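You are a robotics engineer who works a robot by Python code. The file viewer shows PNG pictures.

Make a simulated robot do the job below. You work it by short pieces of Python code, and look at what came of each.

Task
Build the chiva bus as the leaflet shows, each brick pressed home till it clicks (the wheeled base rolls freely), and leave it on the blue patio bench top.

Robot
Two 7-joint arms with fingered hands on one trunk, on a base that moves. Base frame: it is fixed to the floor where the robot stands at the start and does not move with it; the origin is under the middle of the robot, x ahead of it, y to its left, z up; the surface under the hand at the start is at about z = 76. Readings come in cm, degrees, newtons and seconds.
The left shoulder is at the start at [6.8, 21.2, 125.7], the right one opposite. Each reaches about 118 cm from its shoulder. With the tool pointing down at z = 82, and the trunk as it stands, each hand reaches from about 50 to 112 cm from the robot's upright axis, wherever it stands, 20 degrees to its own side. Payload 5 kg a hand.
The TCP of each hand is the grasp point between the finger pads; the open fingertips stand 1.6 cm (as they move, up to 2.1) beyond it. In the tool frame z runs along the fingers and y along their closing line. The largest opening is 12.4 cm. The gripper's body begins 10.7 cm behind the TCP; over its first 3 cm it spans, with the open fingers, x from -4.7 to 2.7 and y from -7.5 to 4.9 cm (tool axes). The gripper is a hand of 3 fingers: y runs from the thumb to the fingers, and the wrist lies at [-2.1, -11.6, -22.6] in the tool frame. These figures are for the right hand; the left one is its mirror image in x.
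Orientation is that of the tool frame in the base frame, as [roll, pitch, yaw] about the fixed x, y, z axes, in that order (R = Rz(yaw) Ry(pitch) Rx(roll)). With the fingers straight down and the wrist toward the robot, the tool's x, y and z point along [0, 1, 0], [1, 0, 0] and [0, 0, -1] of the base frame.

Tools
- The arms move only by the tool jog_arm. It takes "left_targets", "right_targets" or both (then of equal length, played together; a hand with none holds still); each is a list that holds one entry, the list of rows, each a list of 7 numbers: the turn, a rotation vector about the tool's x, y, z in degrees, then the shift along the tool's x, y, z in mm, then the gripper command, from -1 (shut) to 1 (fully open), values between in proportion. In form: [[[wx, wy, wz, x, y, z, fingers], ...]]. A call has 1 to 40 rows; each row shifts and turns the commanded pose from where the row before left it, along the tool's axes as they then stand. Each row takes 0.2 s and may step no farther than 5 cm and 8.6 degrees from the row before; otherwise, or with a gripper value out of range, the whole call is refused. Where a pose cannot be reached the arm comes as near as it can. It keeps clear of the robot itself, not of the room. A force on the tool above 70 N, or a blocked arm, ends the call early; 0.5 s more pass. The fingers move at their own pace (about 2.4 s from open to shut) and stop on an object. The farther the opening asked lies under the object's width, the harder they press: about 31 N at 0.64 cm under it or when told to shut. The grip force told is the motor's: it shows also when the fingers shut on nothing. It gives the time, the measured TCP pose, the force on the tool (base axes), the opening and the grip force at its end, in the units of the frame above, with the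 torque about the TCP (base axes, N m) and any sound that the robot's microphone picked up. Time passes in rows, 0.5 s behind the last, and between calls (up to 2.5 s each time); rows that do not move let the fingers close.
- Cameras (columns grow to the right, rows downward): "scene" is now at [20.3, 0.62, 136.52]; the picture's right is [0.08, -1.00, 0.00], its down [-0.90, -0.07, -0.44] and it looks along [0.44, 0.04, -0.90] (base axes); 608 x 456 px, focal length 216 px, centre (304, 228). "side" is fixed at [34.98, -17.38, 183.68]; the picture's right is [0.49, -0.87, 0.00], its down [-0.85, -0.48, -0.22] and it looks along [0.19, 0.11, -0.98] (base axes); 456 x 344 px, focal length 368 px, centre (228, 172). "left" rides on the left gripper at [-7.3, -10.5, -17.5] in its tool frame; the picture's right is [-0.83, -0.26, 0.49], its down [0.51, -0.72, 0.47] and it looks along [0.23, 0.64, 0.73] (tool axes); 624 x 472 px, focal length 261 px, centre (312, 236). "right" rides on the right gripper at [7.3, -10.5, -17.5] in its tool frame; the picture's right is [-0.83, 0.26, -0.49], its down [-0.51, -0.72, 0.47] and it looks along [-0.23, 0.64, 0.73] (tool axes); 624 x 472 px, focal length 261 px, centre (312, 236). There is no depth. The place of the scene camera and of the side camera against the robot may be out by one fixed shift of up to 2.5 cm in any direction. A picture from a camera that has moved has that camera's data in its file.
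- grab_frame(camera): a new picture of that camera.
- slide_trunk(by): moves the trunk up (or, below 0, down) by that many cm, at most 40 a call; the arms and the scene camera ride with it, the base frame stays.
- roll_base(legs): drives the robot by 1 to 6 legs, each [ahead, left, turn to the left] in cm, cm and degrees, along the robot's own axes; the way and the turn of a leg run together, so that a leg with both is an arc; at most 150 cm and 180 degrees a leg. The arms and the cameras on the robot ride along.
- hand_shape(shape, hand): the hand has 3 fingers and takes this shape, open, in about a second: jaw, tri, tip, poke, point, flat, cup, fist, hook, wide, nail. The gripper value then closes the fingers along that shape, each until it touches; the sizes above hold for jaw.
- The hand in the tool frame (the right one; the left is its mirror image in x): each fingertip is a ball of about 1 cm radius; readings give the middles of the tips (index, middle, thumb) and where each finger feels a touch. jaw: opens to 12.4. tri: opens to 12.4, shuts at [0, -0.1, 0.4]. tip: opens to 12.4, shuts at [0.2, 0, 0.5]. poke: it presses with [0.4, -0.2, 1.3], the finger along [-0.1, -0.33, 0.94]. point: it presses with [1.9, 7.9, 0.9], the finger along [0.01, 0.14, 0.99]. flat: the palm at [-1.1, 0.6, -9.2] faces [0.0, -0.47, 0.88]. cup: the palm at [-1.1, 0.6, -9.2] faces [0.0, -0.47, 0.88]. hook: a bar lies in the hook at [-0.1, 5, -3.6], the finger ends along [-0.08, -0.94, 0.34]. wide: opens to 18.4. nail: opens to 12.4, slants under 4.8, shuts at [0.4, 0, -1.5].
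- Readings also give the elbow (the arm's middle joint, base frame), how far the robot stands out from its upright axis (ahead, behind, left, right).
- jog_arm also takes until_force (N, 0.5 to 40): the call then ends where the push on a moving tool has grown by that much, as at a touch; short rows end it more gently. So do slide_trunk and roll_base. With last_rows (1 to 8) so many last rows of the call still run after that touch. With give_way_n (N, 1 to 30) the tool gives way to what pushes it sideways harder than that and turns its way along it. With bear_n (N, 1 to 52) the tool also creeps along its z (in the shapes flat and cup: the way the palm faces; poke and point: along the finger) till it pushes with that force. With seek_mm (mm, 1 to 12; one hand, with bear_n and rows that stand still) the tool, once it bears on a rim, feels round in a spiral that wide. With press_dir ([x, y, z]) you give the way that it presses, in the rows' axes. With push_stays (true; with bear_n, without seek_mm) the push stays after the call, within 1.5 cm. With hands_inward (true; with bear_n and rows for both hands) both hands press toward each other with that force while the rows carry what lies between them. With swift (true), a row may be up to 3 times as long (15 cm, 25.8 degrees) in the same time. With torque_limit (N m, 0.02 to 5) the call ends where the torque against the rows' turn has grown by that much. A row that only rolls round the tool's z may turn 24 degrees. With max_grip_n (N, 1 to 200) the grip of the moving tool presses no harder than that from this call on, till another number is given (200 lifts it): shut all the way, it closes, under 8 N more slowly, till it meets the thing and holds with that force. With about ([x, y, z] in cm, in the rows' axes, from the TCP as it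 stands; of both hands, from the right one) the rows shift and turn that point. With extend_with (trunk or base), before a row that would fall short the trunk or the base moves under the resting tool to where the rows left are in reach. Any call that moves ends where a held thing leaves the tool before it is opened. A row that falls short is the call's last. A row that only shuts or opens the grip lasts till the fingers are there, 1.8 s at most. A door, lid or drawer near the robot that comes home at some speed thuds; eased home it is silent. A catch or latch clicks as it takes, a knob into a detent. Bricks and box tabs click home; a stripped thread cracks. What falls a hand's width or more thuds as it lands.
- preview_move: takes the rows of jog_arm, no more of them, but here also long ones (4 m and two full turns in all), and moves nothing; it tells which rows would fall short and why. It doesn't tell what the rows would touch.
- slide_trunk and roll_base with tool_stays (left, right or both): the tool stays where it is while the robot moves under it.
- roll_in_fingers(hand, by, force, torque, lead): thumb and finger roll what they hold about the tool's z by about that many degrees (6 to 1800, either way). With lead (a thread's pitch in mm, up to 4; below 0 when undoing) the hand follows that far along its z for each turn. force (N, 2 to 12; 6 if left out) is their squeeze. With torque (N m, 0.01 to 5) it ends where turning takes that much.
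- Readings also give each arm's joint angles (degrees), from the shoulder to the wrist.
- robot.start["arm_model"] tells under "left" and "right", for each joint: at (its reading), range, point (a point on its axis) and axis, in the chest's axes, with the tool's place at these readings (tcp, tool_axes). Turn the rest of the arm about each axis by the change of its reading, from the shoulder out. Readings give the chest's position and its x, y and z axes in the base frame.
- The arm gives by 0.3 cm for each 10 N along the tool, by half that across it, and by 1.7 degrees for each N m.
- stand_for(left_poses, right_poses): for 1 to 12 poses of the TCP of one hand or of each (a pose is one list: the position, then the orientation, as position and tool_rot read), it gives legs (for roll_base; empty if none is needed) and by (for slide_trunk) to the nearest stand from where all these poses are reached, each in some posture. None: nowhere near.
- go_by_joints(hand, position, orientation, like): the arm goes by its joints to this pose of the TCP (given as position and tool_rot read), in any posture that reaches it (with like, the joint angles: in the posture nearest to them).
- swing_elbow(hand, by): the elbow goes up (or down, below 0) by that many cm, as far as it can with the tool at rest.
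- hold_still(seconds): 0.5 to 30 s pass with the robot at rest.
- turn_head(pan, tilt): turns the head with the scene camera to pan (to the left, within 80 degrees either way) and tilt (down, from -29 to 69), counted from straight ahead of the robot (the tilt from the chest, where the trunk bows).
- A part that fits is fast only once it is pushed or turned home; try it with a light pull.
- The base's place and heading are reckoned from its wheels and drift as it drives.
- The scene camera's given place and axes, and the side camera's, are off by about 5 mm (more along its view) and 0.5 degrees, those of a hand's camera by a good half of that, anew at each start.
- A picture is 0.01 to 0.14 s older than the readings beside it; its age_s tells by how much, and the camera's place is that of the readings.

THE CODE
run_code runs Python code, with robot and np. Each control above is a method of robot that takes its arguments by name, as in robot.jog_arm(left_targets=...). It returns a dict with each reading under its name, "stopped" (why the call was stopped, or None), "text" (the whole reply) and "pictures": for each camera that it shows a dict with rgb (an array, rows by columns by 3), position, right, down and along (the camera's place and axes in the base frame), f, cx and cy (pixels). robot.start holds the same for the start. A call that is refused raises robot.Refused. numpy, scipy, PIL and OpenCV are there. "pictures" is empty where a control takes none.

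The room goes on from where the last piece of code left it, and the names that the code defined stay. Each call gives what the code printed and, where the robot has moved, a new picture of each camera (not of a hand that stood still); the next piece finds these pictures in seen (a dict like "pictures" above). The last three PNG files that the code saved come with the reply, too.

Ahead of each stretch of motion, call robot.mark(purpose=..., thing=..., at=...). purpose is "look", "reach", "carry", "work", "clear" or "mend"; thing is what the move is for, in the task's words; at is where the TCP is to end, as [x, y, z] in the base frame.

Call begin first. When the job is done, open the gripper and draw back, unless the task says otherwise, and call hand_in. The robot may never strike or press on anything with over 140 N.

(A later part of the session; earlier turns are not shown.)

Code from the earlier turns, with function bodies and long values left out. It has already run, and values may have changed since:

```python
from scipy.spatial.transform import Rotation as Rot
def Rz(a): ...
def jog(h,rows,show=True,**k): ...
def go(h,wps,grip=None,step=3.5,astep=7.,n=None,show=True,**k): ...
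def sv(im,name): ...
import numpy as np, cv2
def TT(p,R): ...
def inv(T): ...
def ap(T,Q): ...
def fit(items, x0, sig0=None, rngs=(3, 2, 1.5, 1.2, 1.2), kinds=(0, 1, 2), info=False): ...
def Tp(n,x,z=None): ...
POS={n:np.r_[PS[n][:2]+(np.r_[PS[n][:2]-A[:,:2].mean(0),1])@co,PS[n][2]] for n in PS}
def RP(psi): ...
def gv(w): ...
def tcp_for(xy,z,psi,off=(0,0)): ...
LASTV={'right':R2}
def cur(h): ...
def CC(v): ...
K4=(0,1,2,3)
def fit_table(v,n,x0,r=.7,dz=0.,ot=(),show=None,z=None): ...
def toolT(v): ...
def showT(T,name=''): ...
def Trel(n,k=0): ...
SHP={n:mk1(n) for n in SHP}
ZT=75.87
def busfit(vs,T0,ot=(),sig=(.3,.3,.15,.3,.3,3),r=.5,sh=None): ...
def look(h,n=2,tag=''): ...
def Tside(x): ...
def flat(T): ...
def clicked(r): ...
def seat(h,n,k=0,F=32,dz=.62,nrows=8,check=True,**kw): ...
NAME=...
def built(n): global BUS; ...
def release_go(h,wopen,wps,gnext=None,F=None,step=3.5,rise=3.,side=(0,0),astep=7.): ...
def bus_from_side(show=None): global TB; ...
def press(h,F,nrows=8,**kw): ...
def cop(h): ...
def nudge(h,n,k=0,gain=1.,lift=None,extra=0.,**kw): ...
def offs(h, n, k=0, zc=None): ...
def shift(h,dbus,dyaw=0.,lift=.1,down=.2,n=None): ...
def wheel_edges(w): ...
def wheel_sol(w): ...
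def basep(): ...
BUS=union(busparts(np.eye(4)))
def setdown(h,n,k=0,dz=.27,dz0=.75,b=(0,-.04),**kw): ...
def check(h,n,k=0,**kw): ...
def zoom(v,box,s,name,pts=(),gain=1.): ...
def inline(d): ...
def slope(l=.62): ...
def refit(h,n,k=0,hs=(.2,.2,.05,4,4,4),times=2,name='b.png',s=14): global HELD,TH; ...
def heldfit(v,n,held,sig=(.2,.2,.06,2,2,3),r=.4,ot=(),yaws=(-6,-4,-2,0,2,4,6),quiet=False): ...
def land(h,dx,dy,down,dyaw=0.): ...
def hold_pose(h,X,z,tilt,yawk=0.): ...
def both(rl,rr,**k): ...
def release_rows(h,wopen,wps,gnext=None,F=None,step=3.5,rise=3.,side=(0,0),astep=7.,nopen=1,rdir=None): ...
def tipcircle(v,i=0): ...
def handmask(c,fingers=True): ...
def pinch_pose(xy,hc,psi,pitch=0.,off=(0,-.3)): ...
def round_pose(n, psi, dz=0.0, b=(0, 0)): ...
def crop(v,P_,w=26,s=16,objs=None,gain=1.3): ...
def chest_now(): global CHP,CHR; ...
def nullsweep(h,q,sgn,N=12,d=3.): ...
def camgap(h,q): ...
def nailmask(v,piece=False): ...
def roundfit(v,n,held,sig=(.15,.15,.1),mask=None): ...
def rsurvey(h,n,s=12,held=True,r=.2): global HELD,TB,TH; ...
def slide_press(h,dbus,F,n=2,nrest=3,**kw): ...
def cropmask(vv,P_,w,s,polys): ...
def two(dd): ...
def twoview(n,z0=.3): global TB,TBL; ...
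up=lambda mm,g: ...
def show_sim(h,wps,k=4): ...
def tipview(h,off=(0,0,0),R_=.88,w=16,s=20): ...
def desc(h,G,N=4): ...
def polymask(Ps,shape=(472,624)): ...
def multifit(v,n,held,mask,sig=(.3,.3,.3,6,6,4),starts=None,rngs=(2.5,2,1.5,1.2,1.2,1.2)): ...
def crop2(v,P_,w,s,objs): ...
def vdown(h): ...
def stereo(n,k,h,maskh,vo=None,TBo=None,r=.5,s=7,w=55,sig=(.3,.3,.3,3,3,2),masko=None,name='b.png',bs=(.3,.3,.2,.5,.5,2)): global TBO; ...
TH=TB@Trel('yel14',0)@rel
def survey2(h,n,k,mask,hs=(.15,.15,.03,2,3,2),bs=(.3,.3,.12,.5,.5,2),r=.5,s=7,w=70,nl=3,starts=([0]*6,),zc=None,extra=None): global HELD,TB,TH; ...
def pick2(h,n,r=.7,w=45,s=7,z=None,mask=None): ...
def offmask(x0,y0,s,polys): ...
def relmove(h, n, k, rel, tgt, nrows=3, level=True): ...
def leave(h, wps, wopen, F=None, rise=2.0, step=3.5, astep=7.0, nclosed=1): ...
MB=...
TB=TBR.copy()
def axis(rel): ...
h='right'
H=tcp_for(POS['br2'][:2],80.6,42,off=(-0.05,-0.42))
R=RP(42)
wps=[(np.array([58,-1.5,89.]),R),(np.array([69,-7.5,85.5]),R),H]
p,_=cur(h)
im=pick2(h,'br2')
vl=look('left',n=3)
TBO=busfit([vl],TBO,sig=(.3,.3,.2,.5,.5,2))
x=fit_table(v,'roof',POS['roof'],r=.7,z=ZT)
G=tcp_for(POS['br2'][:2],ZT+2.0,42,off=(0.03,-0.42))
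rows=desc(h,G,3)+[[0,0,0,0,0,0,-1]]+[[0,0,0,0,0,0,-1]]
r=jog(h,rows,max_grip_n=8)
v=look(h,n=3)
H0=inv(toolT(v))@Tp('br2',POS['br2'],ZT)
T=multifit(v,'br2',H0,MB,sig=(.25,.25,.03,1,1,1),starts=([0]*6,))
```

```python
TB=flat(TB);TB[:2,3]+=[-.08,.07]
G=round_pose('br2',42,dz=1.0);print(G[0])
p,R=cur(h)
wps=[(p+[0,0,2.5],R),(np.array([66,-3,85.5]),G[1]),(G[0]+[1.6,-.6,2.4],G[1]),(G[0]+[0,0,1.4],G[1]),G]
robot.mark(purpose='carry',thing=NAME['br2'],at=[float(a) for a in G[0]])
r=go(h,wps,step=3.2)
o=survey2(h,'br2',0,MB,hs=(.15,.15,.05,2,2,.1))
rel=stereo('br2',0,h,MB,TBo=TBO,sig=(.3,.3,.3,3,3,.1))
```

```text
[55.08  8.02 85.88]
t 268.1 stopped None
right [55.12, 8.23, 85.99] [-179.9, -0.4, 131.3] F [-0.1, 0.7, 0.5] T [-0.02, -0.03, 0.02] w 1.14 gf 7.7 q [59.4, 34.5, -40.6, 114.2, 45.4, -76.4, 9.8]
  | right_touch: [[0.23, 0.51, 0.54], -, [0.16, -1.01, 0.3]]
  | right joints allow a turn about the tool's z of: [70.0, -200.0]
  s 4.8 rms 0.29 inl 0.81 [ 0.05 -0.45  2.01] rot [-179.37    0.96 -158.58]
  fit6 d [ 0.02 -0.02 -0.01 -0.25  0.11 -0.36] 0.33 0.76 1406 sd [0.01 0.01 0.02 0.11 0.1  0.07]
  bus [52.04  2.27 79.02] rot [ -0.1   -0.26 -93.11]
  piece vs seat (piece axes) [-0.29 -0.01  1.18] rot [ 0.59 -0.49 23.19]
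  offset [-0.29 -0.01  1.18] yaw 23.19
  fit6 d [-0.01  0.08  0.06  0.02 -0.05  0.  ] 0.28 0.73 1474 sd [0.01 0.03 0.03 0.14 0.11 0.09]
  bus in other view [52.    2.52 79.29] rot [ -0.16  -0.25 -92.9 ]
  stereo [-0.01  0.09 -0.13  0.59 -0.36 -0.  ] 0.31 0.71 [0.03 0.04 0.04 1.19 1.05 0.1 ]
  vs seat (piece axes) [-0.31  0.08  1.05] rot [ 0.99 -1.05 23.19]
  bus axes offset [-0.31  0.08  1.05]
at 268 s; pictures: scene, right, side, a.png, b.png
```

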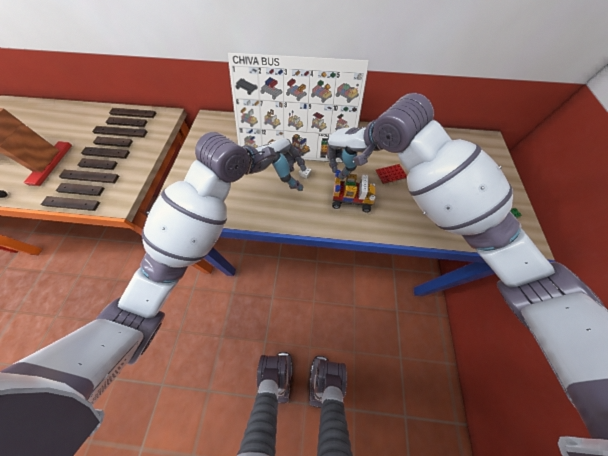

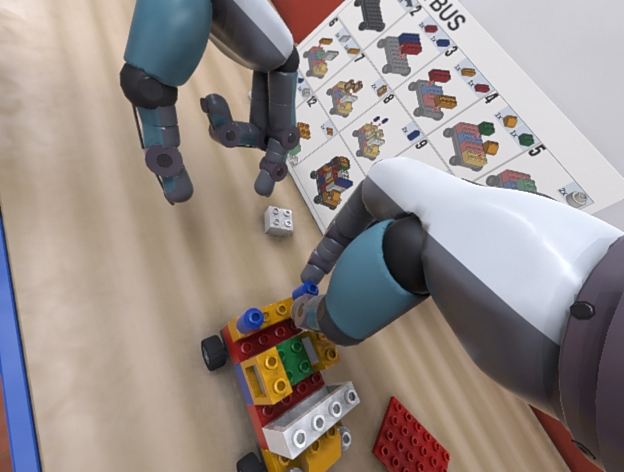

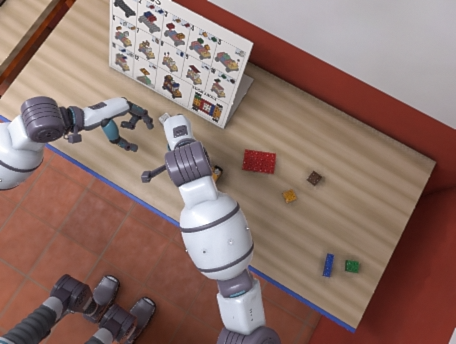

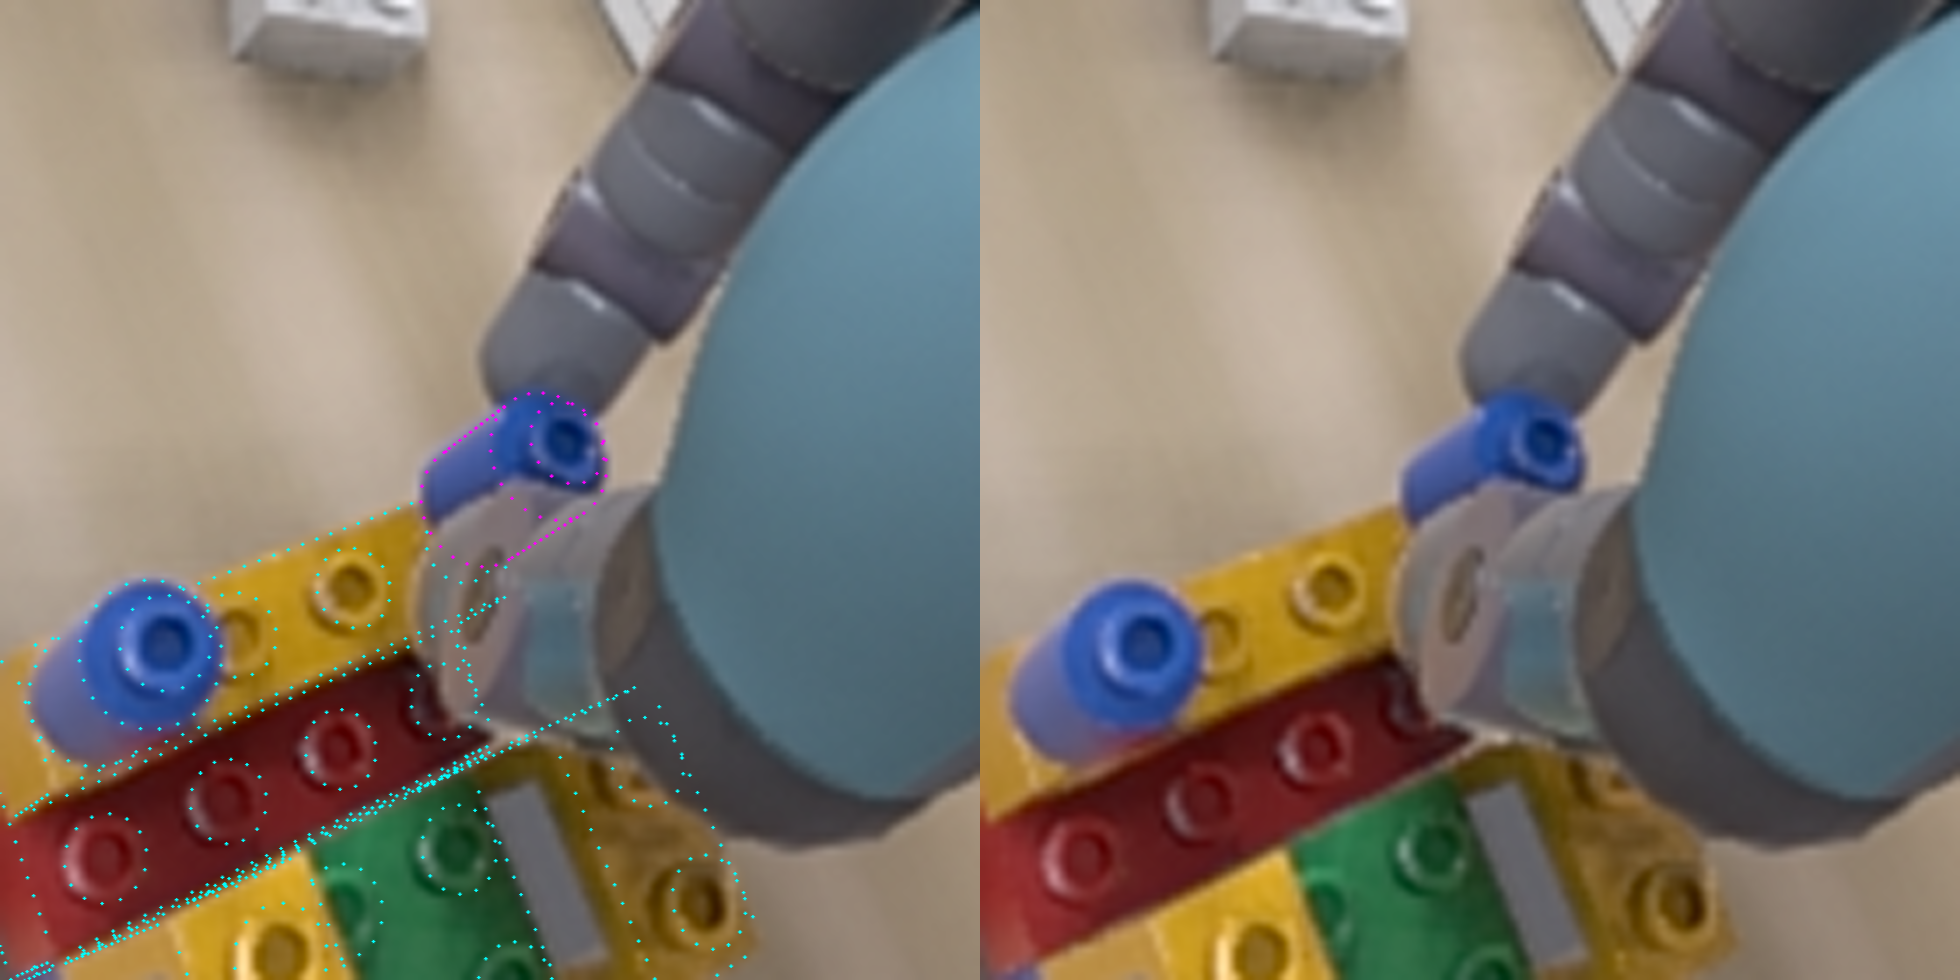

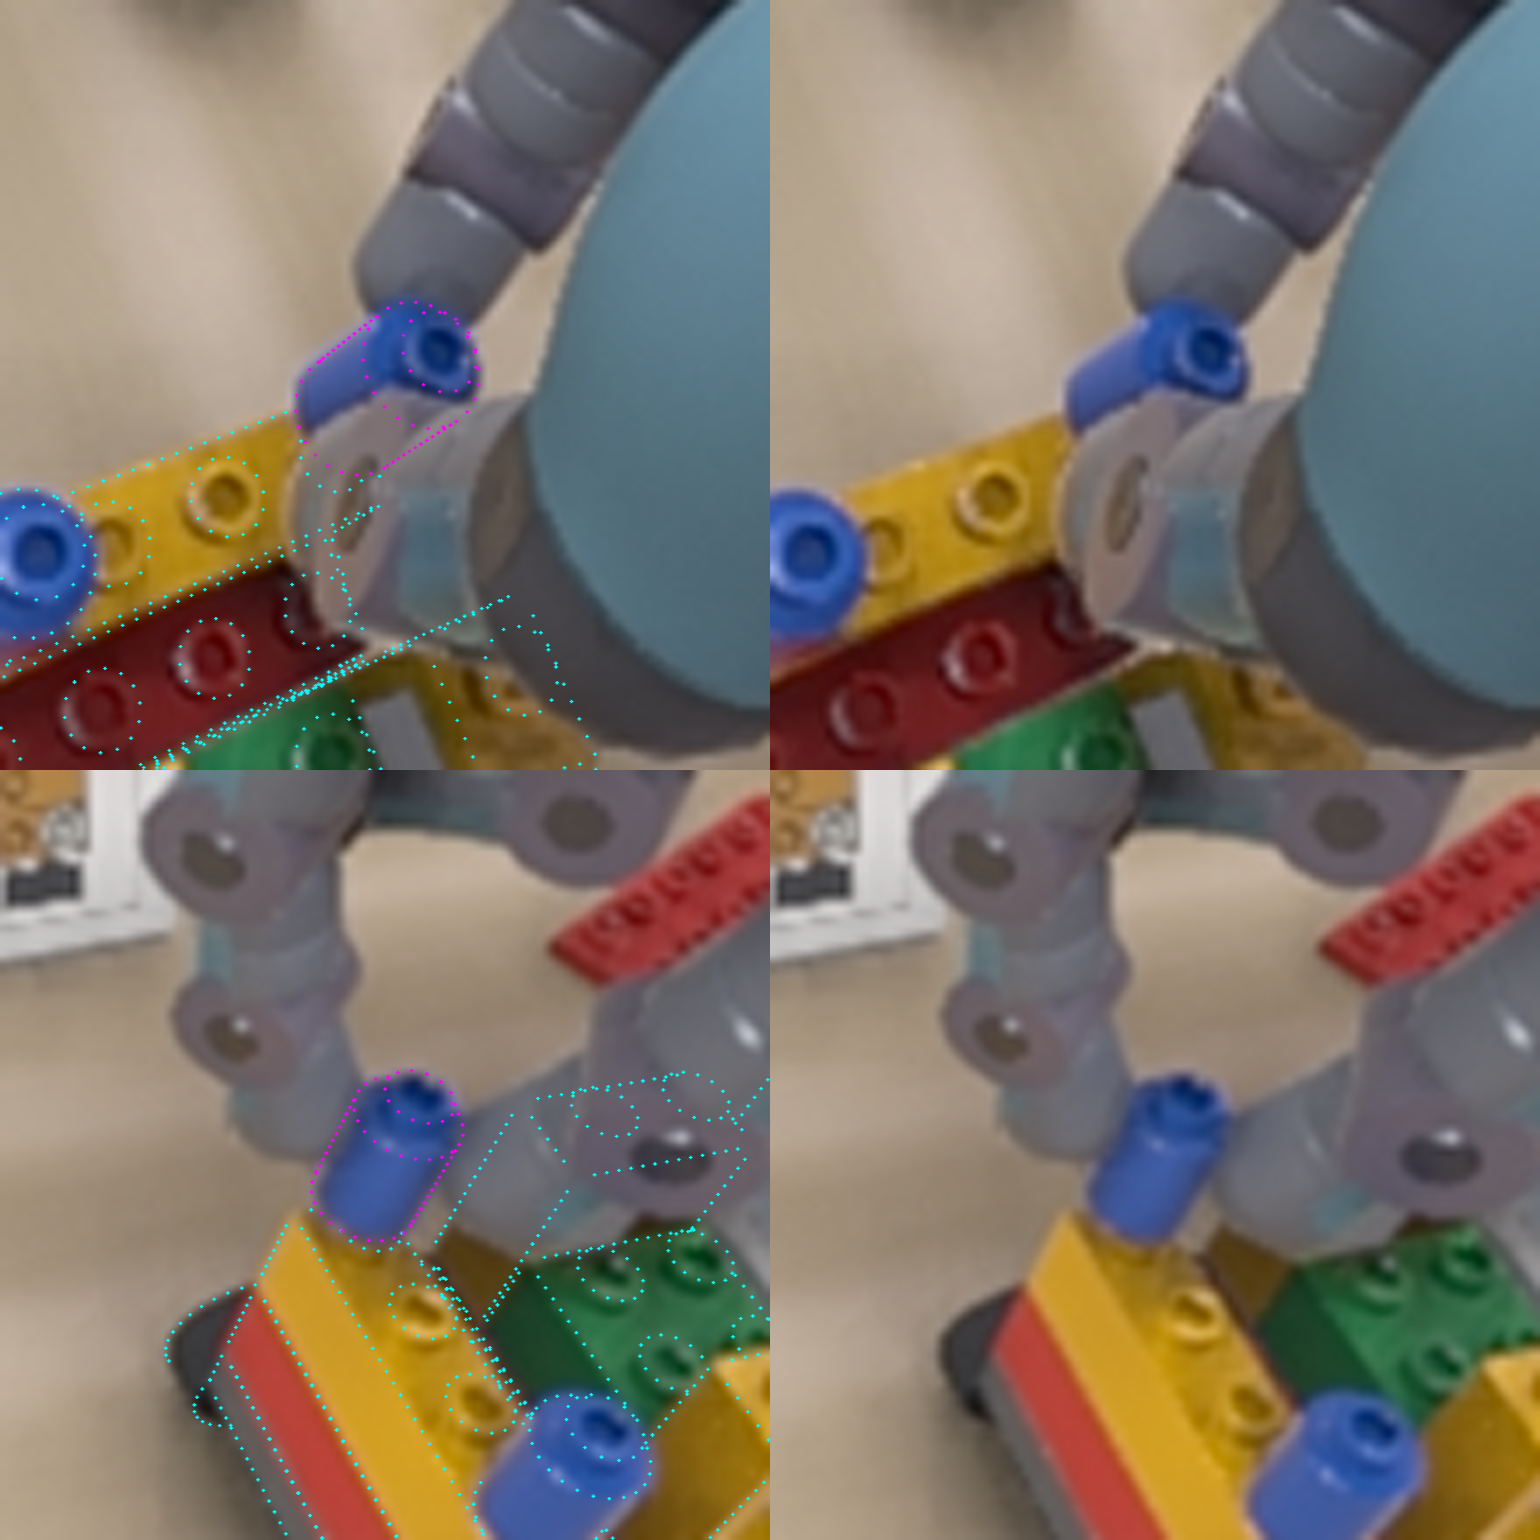

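```python
def reyaw(rel,a):
    y=Rot.from_matrix(rel[:3,:3]).as_euler('xyz',degrees=True)[2];r2=rel.copy();r2[:3,:3]=rel[:3,:3]@Rz(a-y);return r2
rows=relmove(h,'br2',0,reyaw(rel,6),[0,0,.58]);print(np.round(rows,2))
robot.mark(purpose='carry',thing=NAME['br2'],at=[55.05,7.95,85.45])
r=jog(h,rows)
o=survey2(h,'br2',0,MB,hs=(.1,.1,.05,1.5,1.5,.1))
rel=stereo('br2',0,h,MB,TBo=TBO,sig=(.3,.3,.3,2,2,.1),w=40,s=9)
```

```text
[[ 0.25  0.81  3.61 -1.55 -1.56  1.42 -1.  ]
 [ 0.17  0.54  2.41 -1.13 -0.96  1.89 -1.  ]
 [ 0.    0.    0.   -0.04  0.02  1.43 -1.  ]]
t 269.0 stopped None
right [55.21, 7.76, 85.58] [-179.5, -1.7, 125.6] F [-0.1, -0.3, -0.1] T [-0.01, 0.01, -0.01] w 1.14 gf 8.1 q [58.1, 34.2, -39.7, 114.7, 42.5, -77.4, 15.2]
  | right_touch: [[0.22, 0.54, 0.49], -, [0.08, -1.0, 0.33]]
  | right joints allow a turn about the tool's z of: [70.0, -200.0]
  s 4.7 rms 0.29 inl 0.78 [ 0.03 -0.44  2.01] rot [-179.34    1.16 -158.58]
  fit6 d [ 0.02 -0.07 -0.07 -0.35  0.1   0.05] 0.33 0.73 1374 sd [0.01 0.01 0.02 0.11 0.1  0.07]
  bus [52.04  2.26 78.95] rot [ -0.08  -0.35 -93.06]
  piece vs seat (piece axes) [0.2  0.   0.76] rot [-0.22  0.49 17.42]
  offset [0.2  0.   0.76] yaw 17.42
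  fit6 d [ 0.02  0.02 -0.01  0.09 -0.02  0.04] 0.3 0.71 1476 sd [0.01 0.03 0.03 0.14 0.12 0.09]
  bus in other view [52.    2.52 79.28] rot [ -0.15  -0.17 -92.86]
  stereo [ 0.01 -0.04 -0.02 -0.65 -0.74  0.  ] 0.31 0.7 [0.03 0.04 0.04 1.18 0.96 0.1 ]
  vs seat (piece axes) [ 0.21 -0.04  0.74] rot [-1.06 -0.02 17.42]
  bus axes offset [ 0.21 -0.04  0.74]
at 269 s; pictures: scene, right, side, a.png, b.png
```

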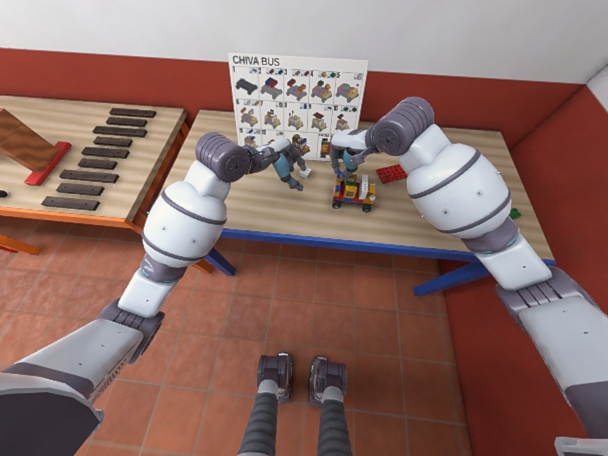

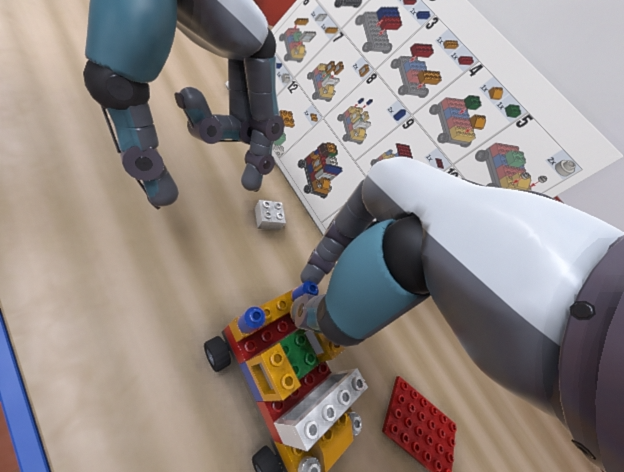

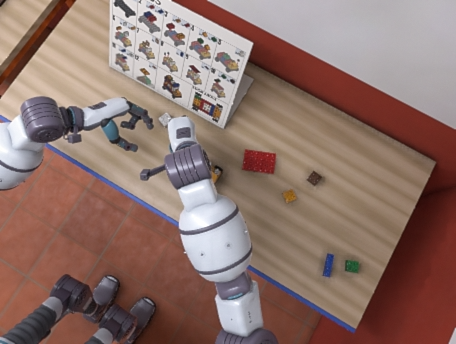

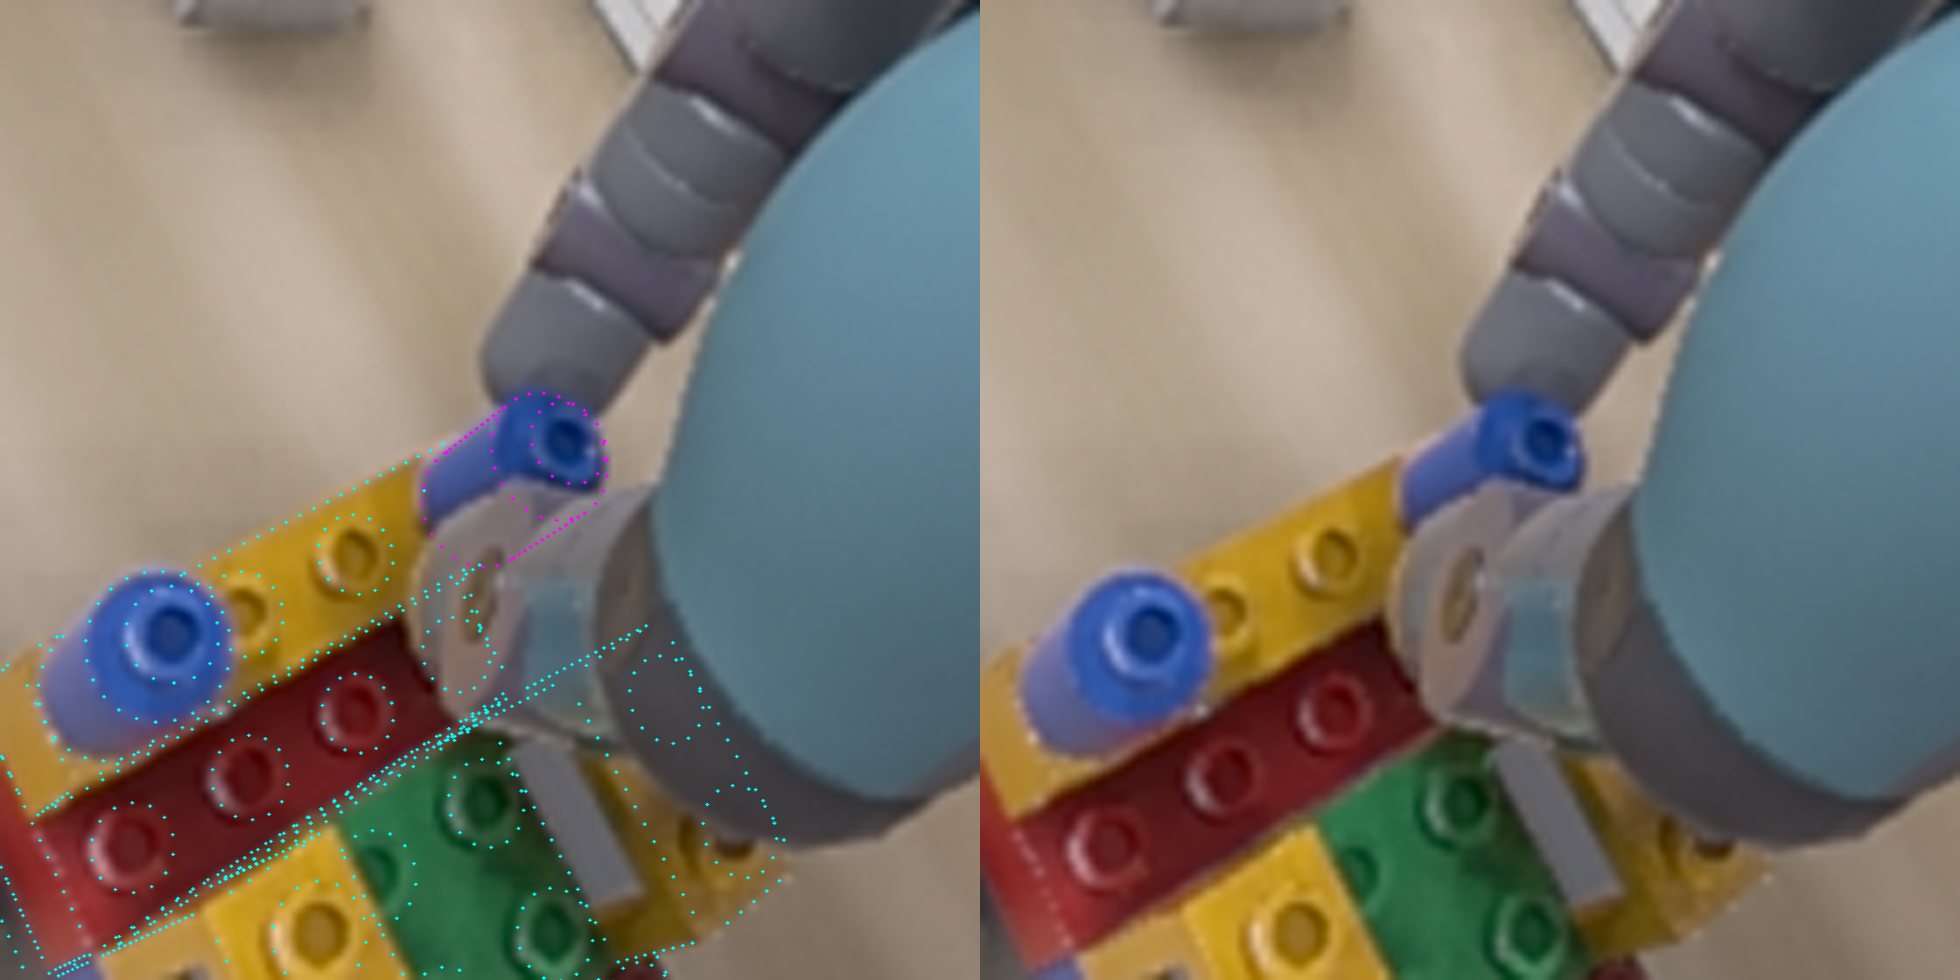

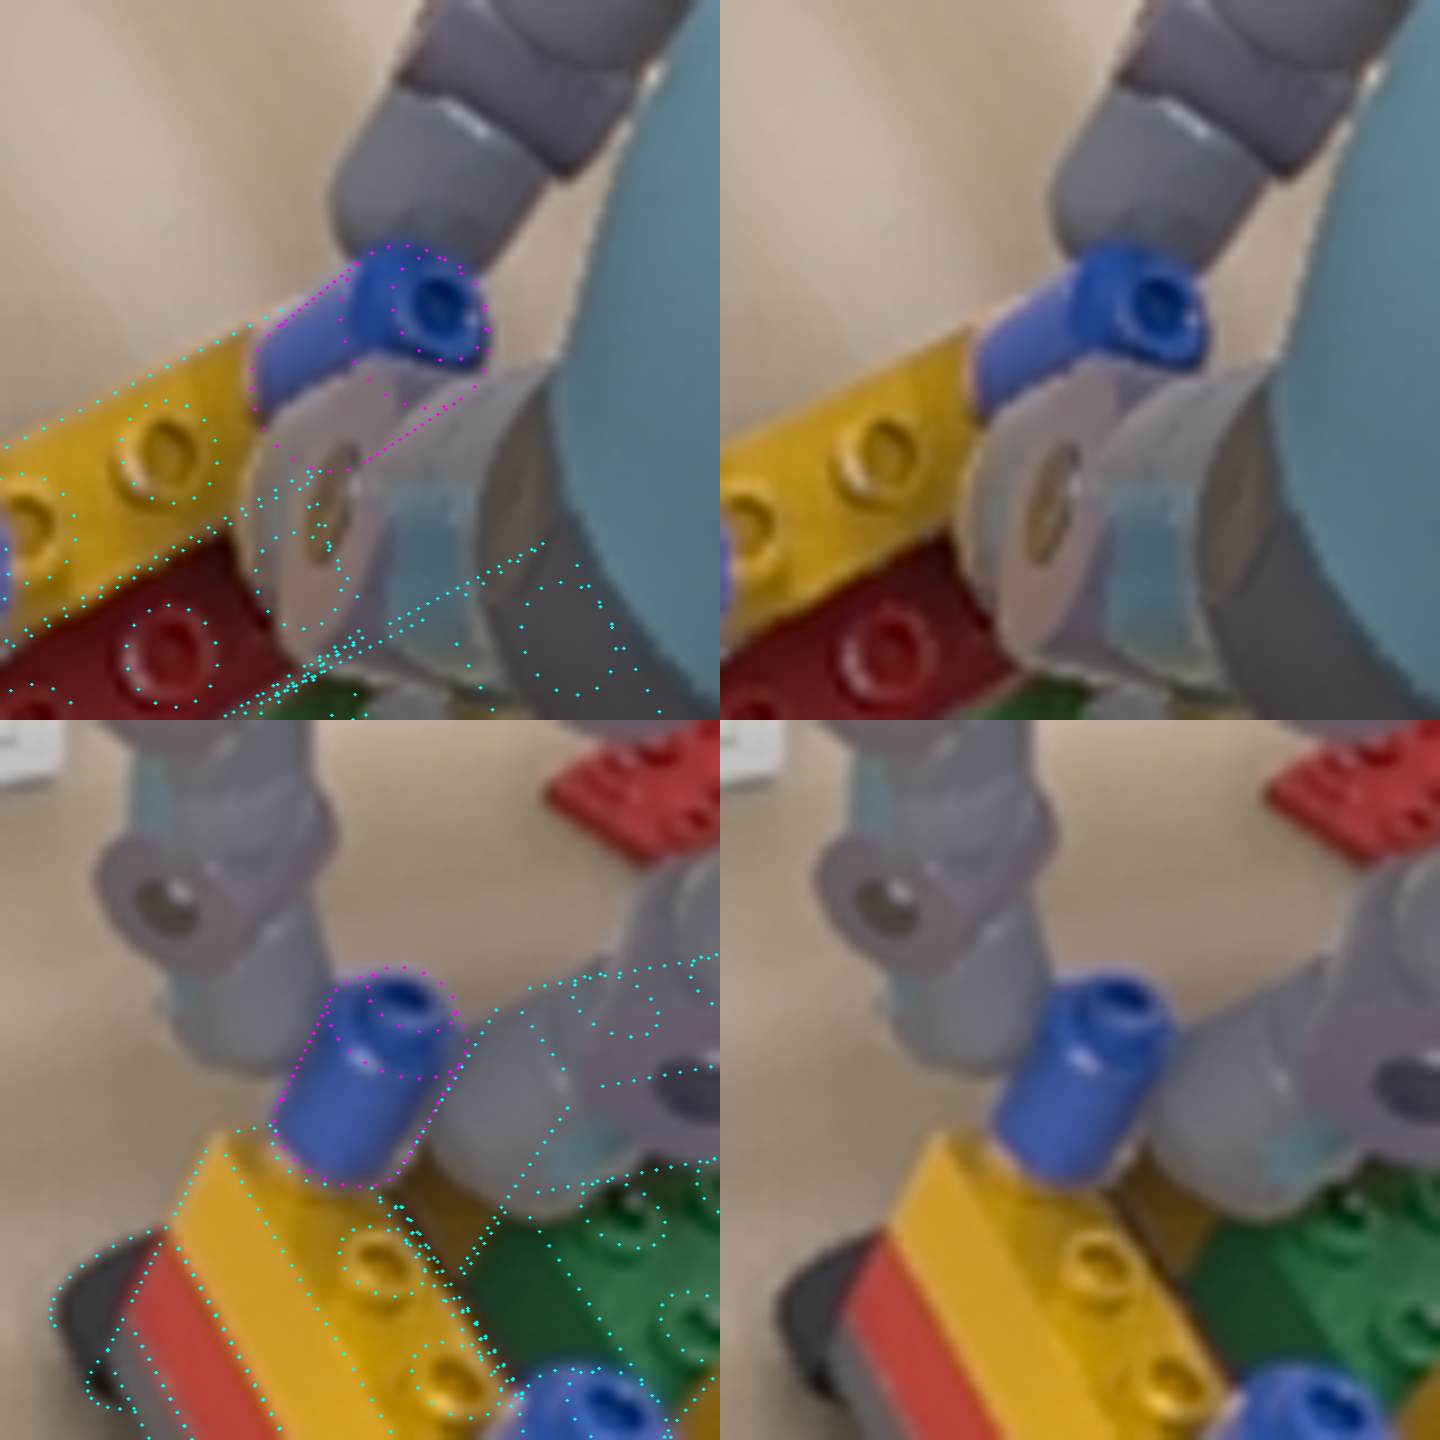

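```python
robot.mark(purpose='carry',thing=NAME['br2'],at=[55.22,7.96,85.1])
r=land(h,-.2,.02,.42)
o=survey2(h,'br2',0,MB,hs=(.1,.1,.05,1.5,1.5,.1))
rel=stereo('br2',0,h,MB,TBo=TBO,sig=(.3,.3,.3,2,2,.1),w=40,s=9)
```

```text
t 270.0 stopped None
right [55.15, 7.91, 85.31] [-179.6, -1.7, 125.6] F [-0.4, 1.3, 3.9] T [-0.03, 0.03, 0.0] w 1.16 gf 7.7 q [58.0, 34.0, -39.9, 114.5, 42.1, -77.1, 15.1]
  | right_touch: [[0.16, 0.44, 0.48], -, [0.09, -0.95, 0.35]]
  | right joints allow a turn about the tool's z of: [70.0, -200.0]
  s 4.8 rms 0.32 inl 0.79 [ 0.02 -0.44  2.01] rot [-179.37    1.87 -158.57]
  fit6 d [-0.03  0.01  0.05 -0.35  0.11 -0.02] 0.33 0.74 1332 sd [0.01 0.01 0.02 0.12 0.1  0.07]
  bus [51.99  2.17 79.  ] rot [ -0.09  -0.35 -93.08]
  piece vs seat (piece axes) [-0.07 -0.02  0.46] rot [-0.18 -0.17 17.43]
  offset [-0.07 -0.02  0.46] yaw 17.43
  fit6 d [-0.03  0.03 -0.02  0.07  0.07 -0.04] 0.29 0.69 1455 sd [0.01 0.03 0.03 0.14 0.12 0.09]
  bus in other view [51.95  2.45 79.26] rot [ -0.23  -0.1  -92.9 ]
  stereo [-0.01  0.11 -0.17  0.6  -0.18  0.  ] 0.35 0.74 [0.03 0.04 0.04 1.14 0.97 0.1 ]
  vs seat (piece axes) [-0.09  0.09  0.29] rot [ 0.33 -0.52 17.43]
  bus axes offset [-0.09  0.09  0.29]
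at 270 s; pictures: scene, right, side, a.png, b.png
```

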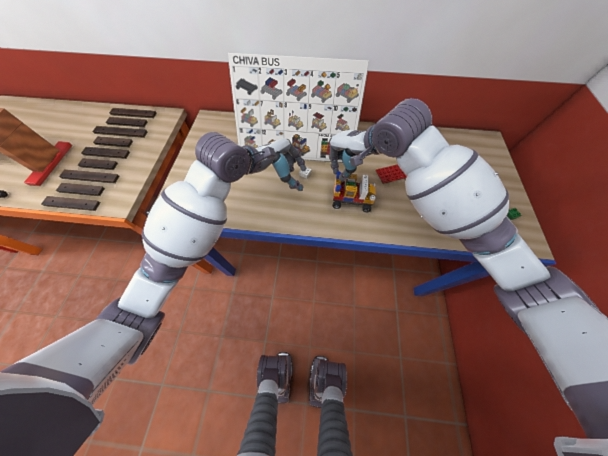

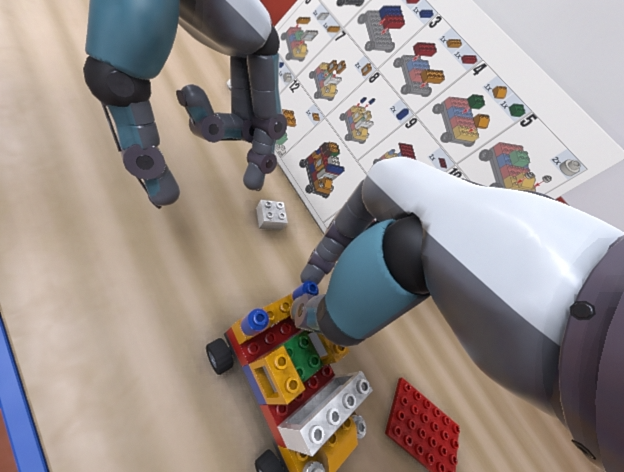

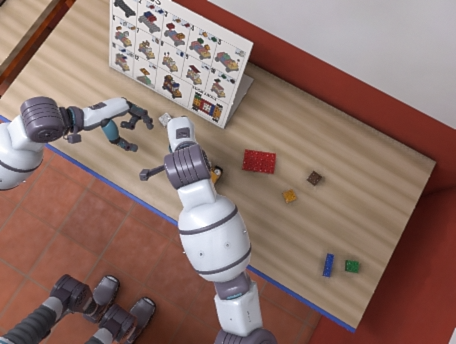

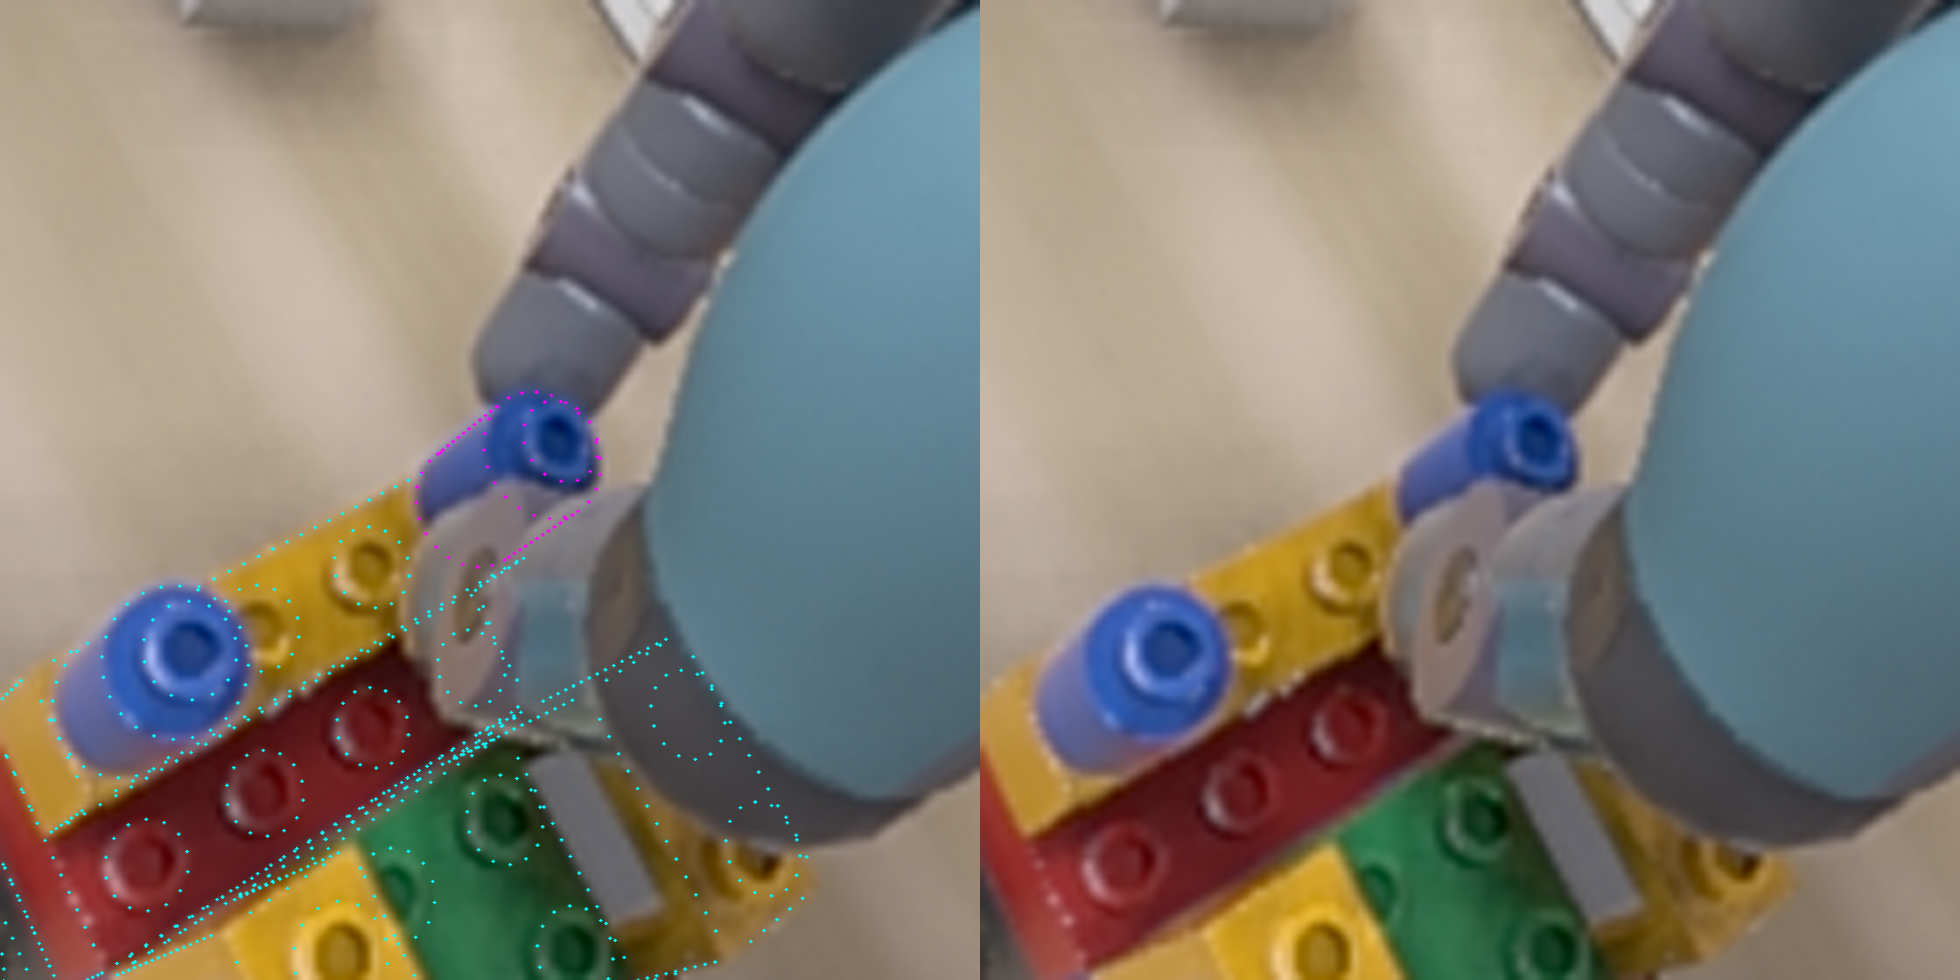

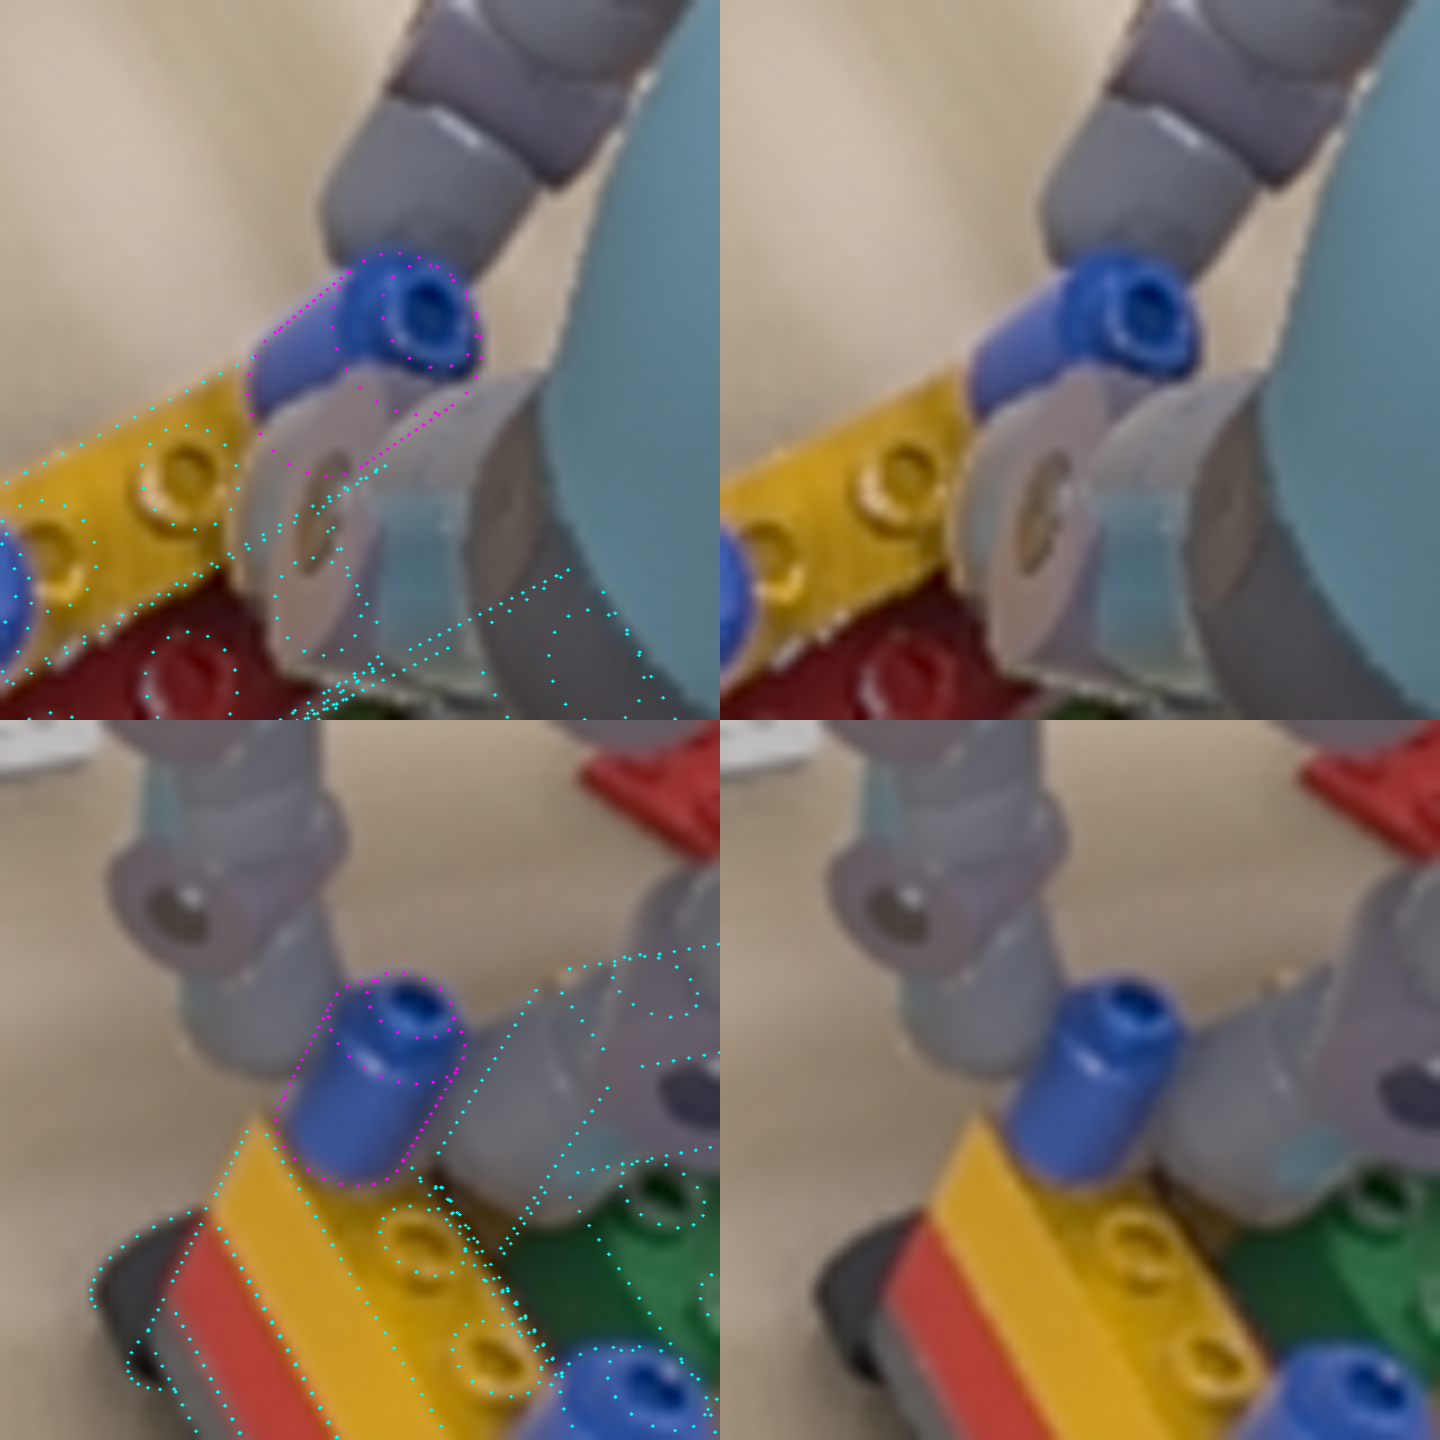

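```python
vr=look('right',n=8);vl=look('left',n=8)
print(vl['position'],vr['position'])
def view_off(v,TBv,n,rel0,mask=None,z=None,others=None):
    m=v['mask'];v['mask']=mask if mask is not None else m;c=CC(v);S=TBv@Trel(n)
    out=[]
    for zz in z:
        r0=rel0.copy();r0[2,3]=zz
        f=lambda d:[(c,SHP[n],S@TT([d[0],d[1],0],np.eye(3))@r0,others or [])]
        d,st=fit(f,np.zeros(2),(.3,.3),rngs=(2,1.5,1.5,1.2,1.2,1.2),kinds=K4);out.append(r0[:2,3]+d);print('   z',zz,r0[:2,3]+d,st['rms'],st['inl'],st['n'])
    v['mask']=m;return out
vr['mask']=cv2.dilate(np.maximum(vr['mask'],MB),np.ones((3,3),np.uint8))
TB=busfit([vr],flat(TB),[(SHP['br2'],TH)],sig=(.3,.3,.12,.5,.5,2));showT(TB,'R')
TBO=busfit([vl],TBO,[(SHP['br2'],TBO@Trel('br2')@rel)],sig=(.3,.3,.2,.5,.5,2));showT(TBO,'L')
print('br1 right');view_off(vr,TB,'br1',np.eye(4),z=[0])
print('br1 left');view_off(vl,TBO,'br1',np.eye(4),z=[0])
print('br2 right');view_off(vr,TB,'br2',np.eye(4),mask=MB,z=[.3,.4,.5])
print('br2 left');view_off(vl,TBO,'br2',np.eye(4),z=[.3,.4,.5])
T=TBO@Trel('br2')@TT([0,0,.4],np.eye(3));T2=TB@Trel('br2')@TT([0,0,.4],np.eye(3))
sv(np.vstack([crop2(vl,ap(T,[0,0,.5]),w=22,s=18,objs=[(BUS,TBO),(SHP['br2'],T)]),crop2(vr,ap(T2,[0,0,.5]),w=22,s=18,objs=[(BUS,TB),(SHP['br2'],T2)])]),'a.png')
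```

```text
[ 41.84  24.08 104.67] [ 42.71   7.36 103.03]
  fit6 d [ 0.02 -0.06  0.   -0.35  0.1  -0.  ] 0.33 0.74 1332 sd [0.01 0.01 0.02 0.12 0.1  0.07]
  R [51.99  2.17 79.01] rot [ -0.08  -0.35 -93.08]
  fit6 d [ 0.02  0.02 -0.    0.01  0.02  0.  ] 0.3 0.7 1454 sd [0.01 0.03 0.03 0.14 0.12 0.09]
  L [51.95  2.45 79.26] rot [ -0.25  -0.09 -92.89]
br1 right
   z 0 [0.01 0.03] 0.37 0.66 87
br1 left
   z 0 [0.   0.03] 0.31 0.7 83
br2 right
   z 0.3 [-0.09  0.09] 0.28 0.82 60
   z 0.4 [-0.08  0.02] 0.29 0.8 60
   z 0.5 [-0.07 -0.04] 0.3 0.78 60
br2 left
   z 0.3 [-0.13  0.04] 0.37 0.63 83
   z 0.4 [-0.09 -0.02] 0.48 0.54 83
   z 0.5 [-0.11 -0.09] 0.39 0.48 83
at 270 s; pictures: a.png
```

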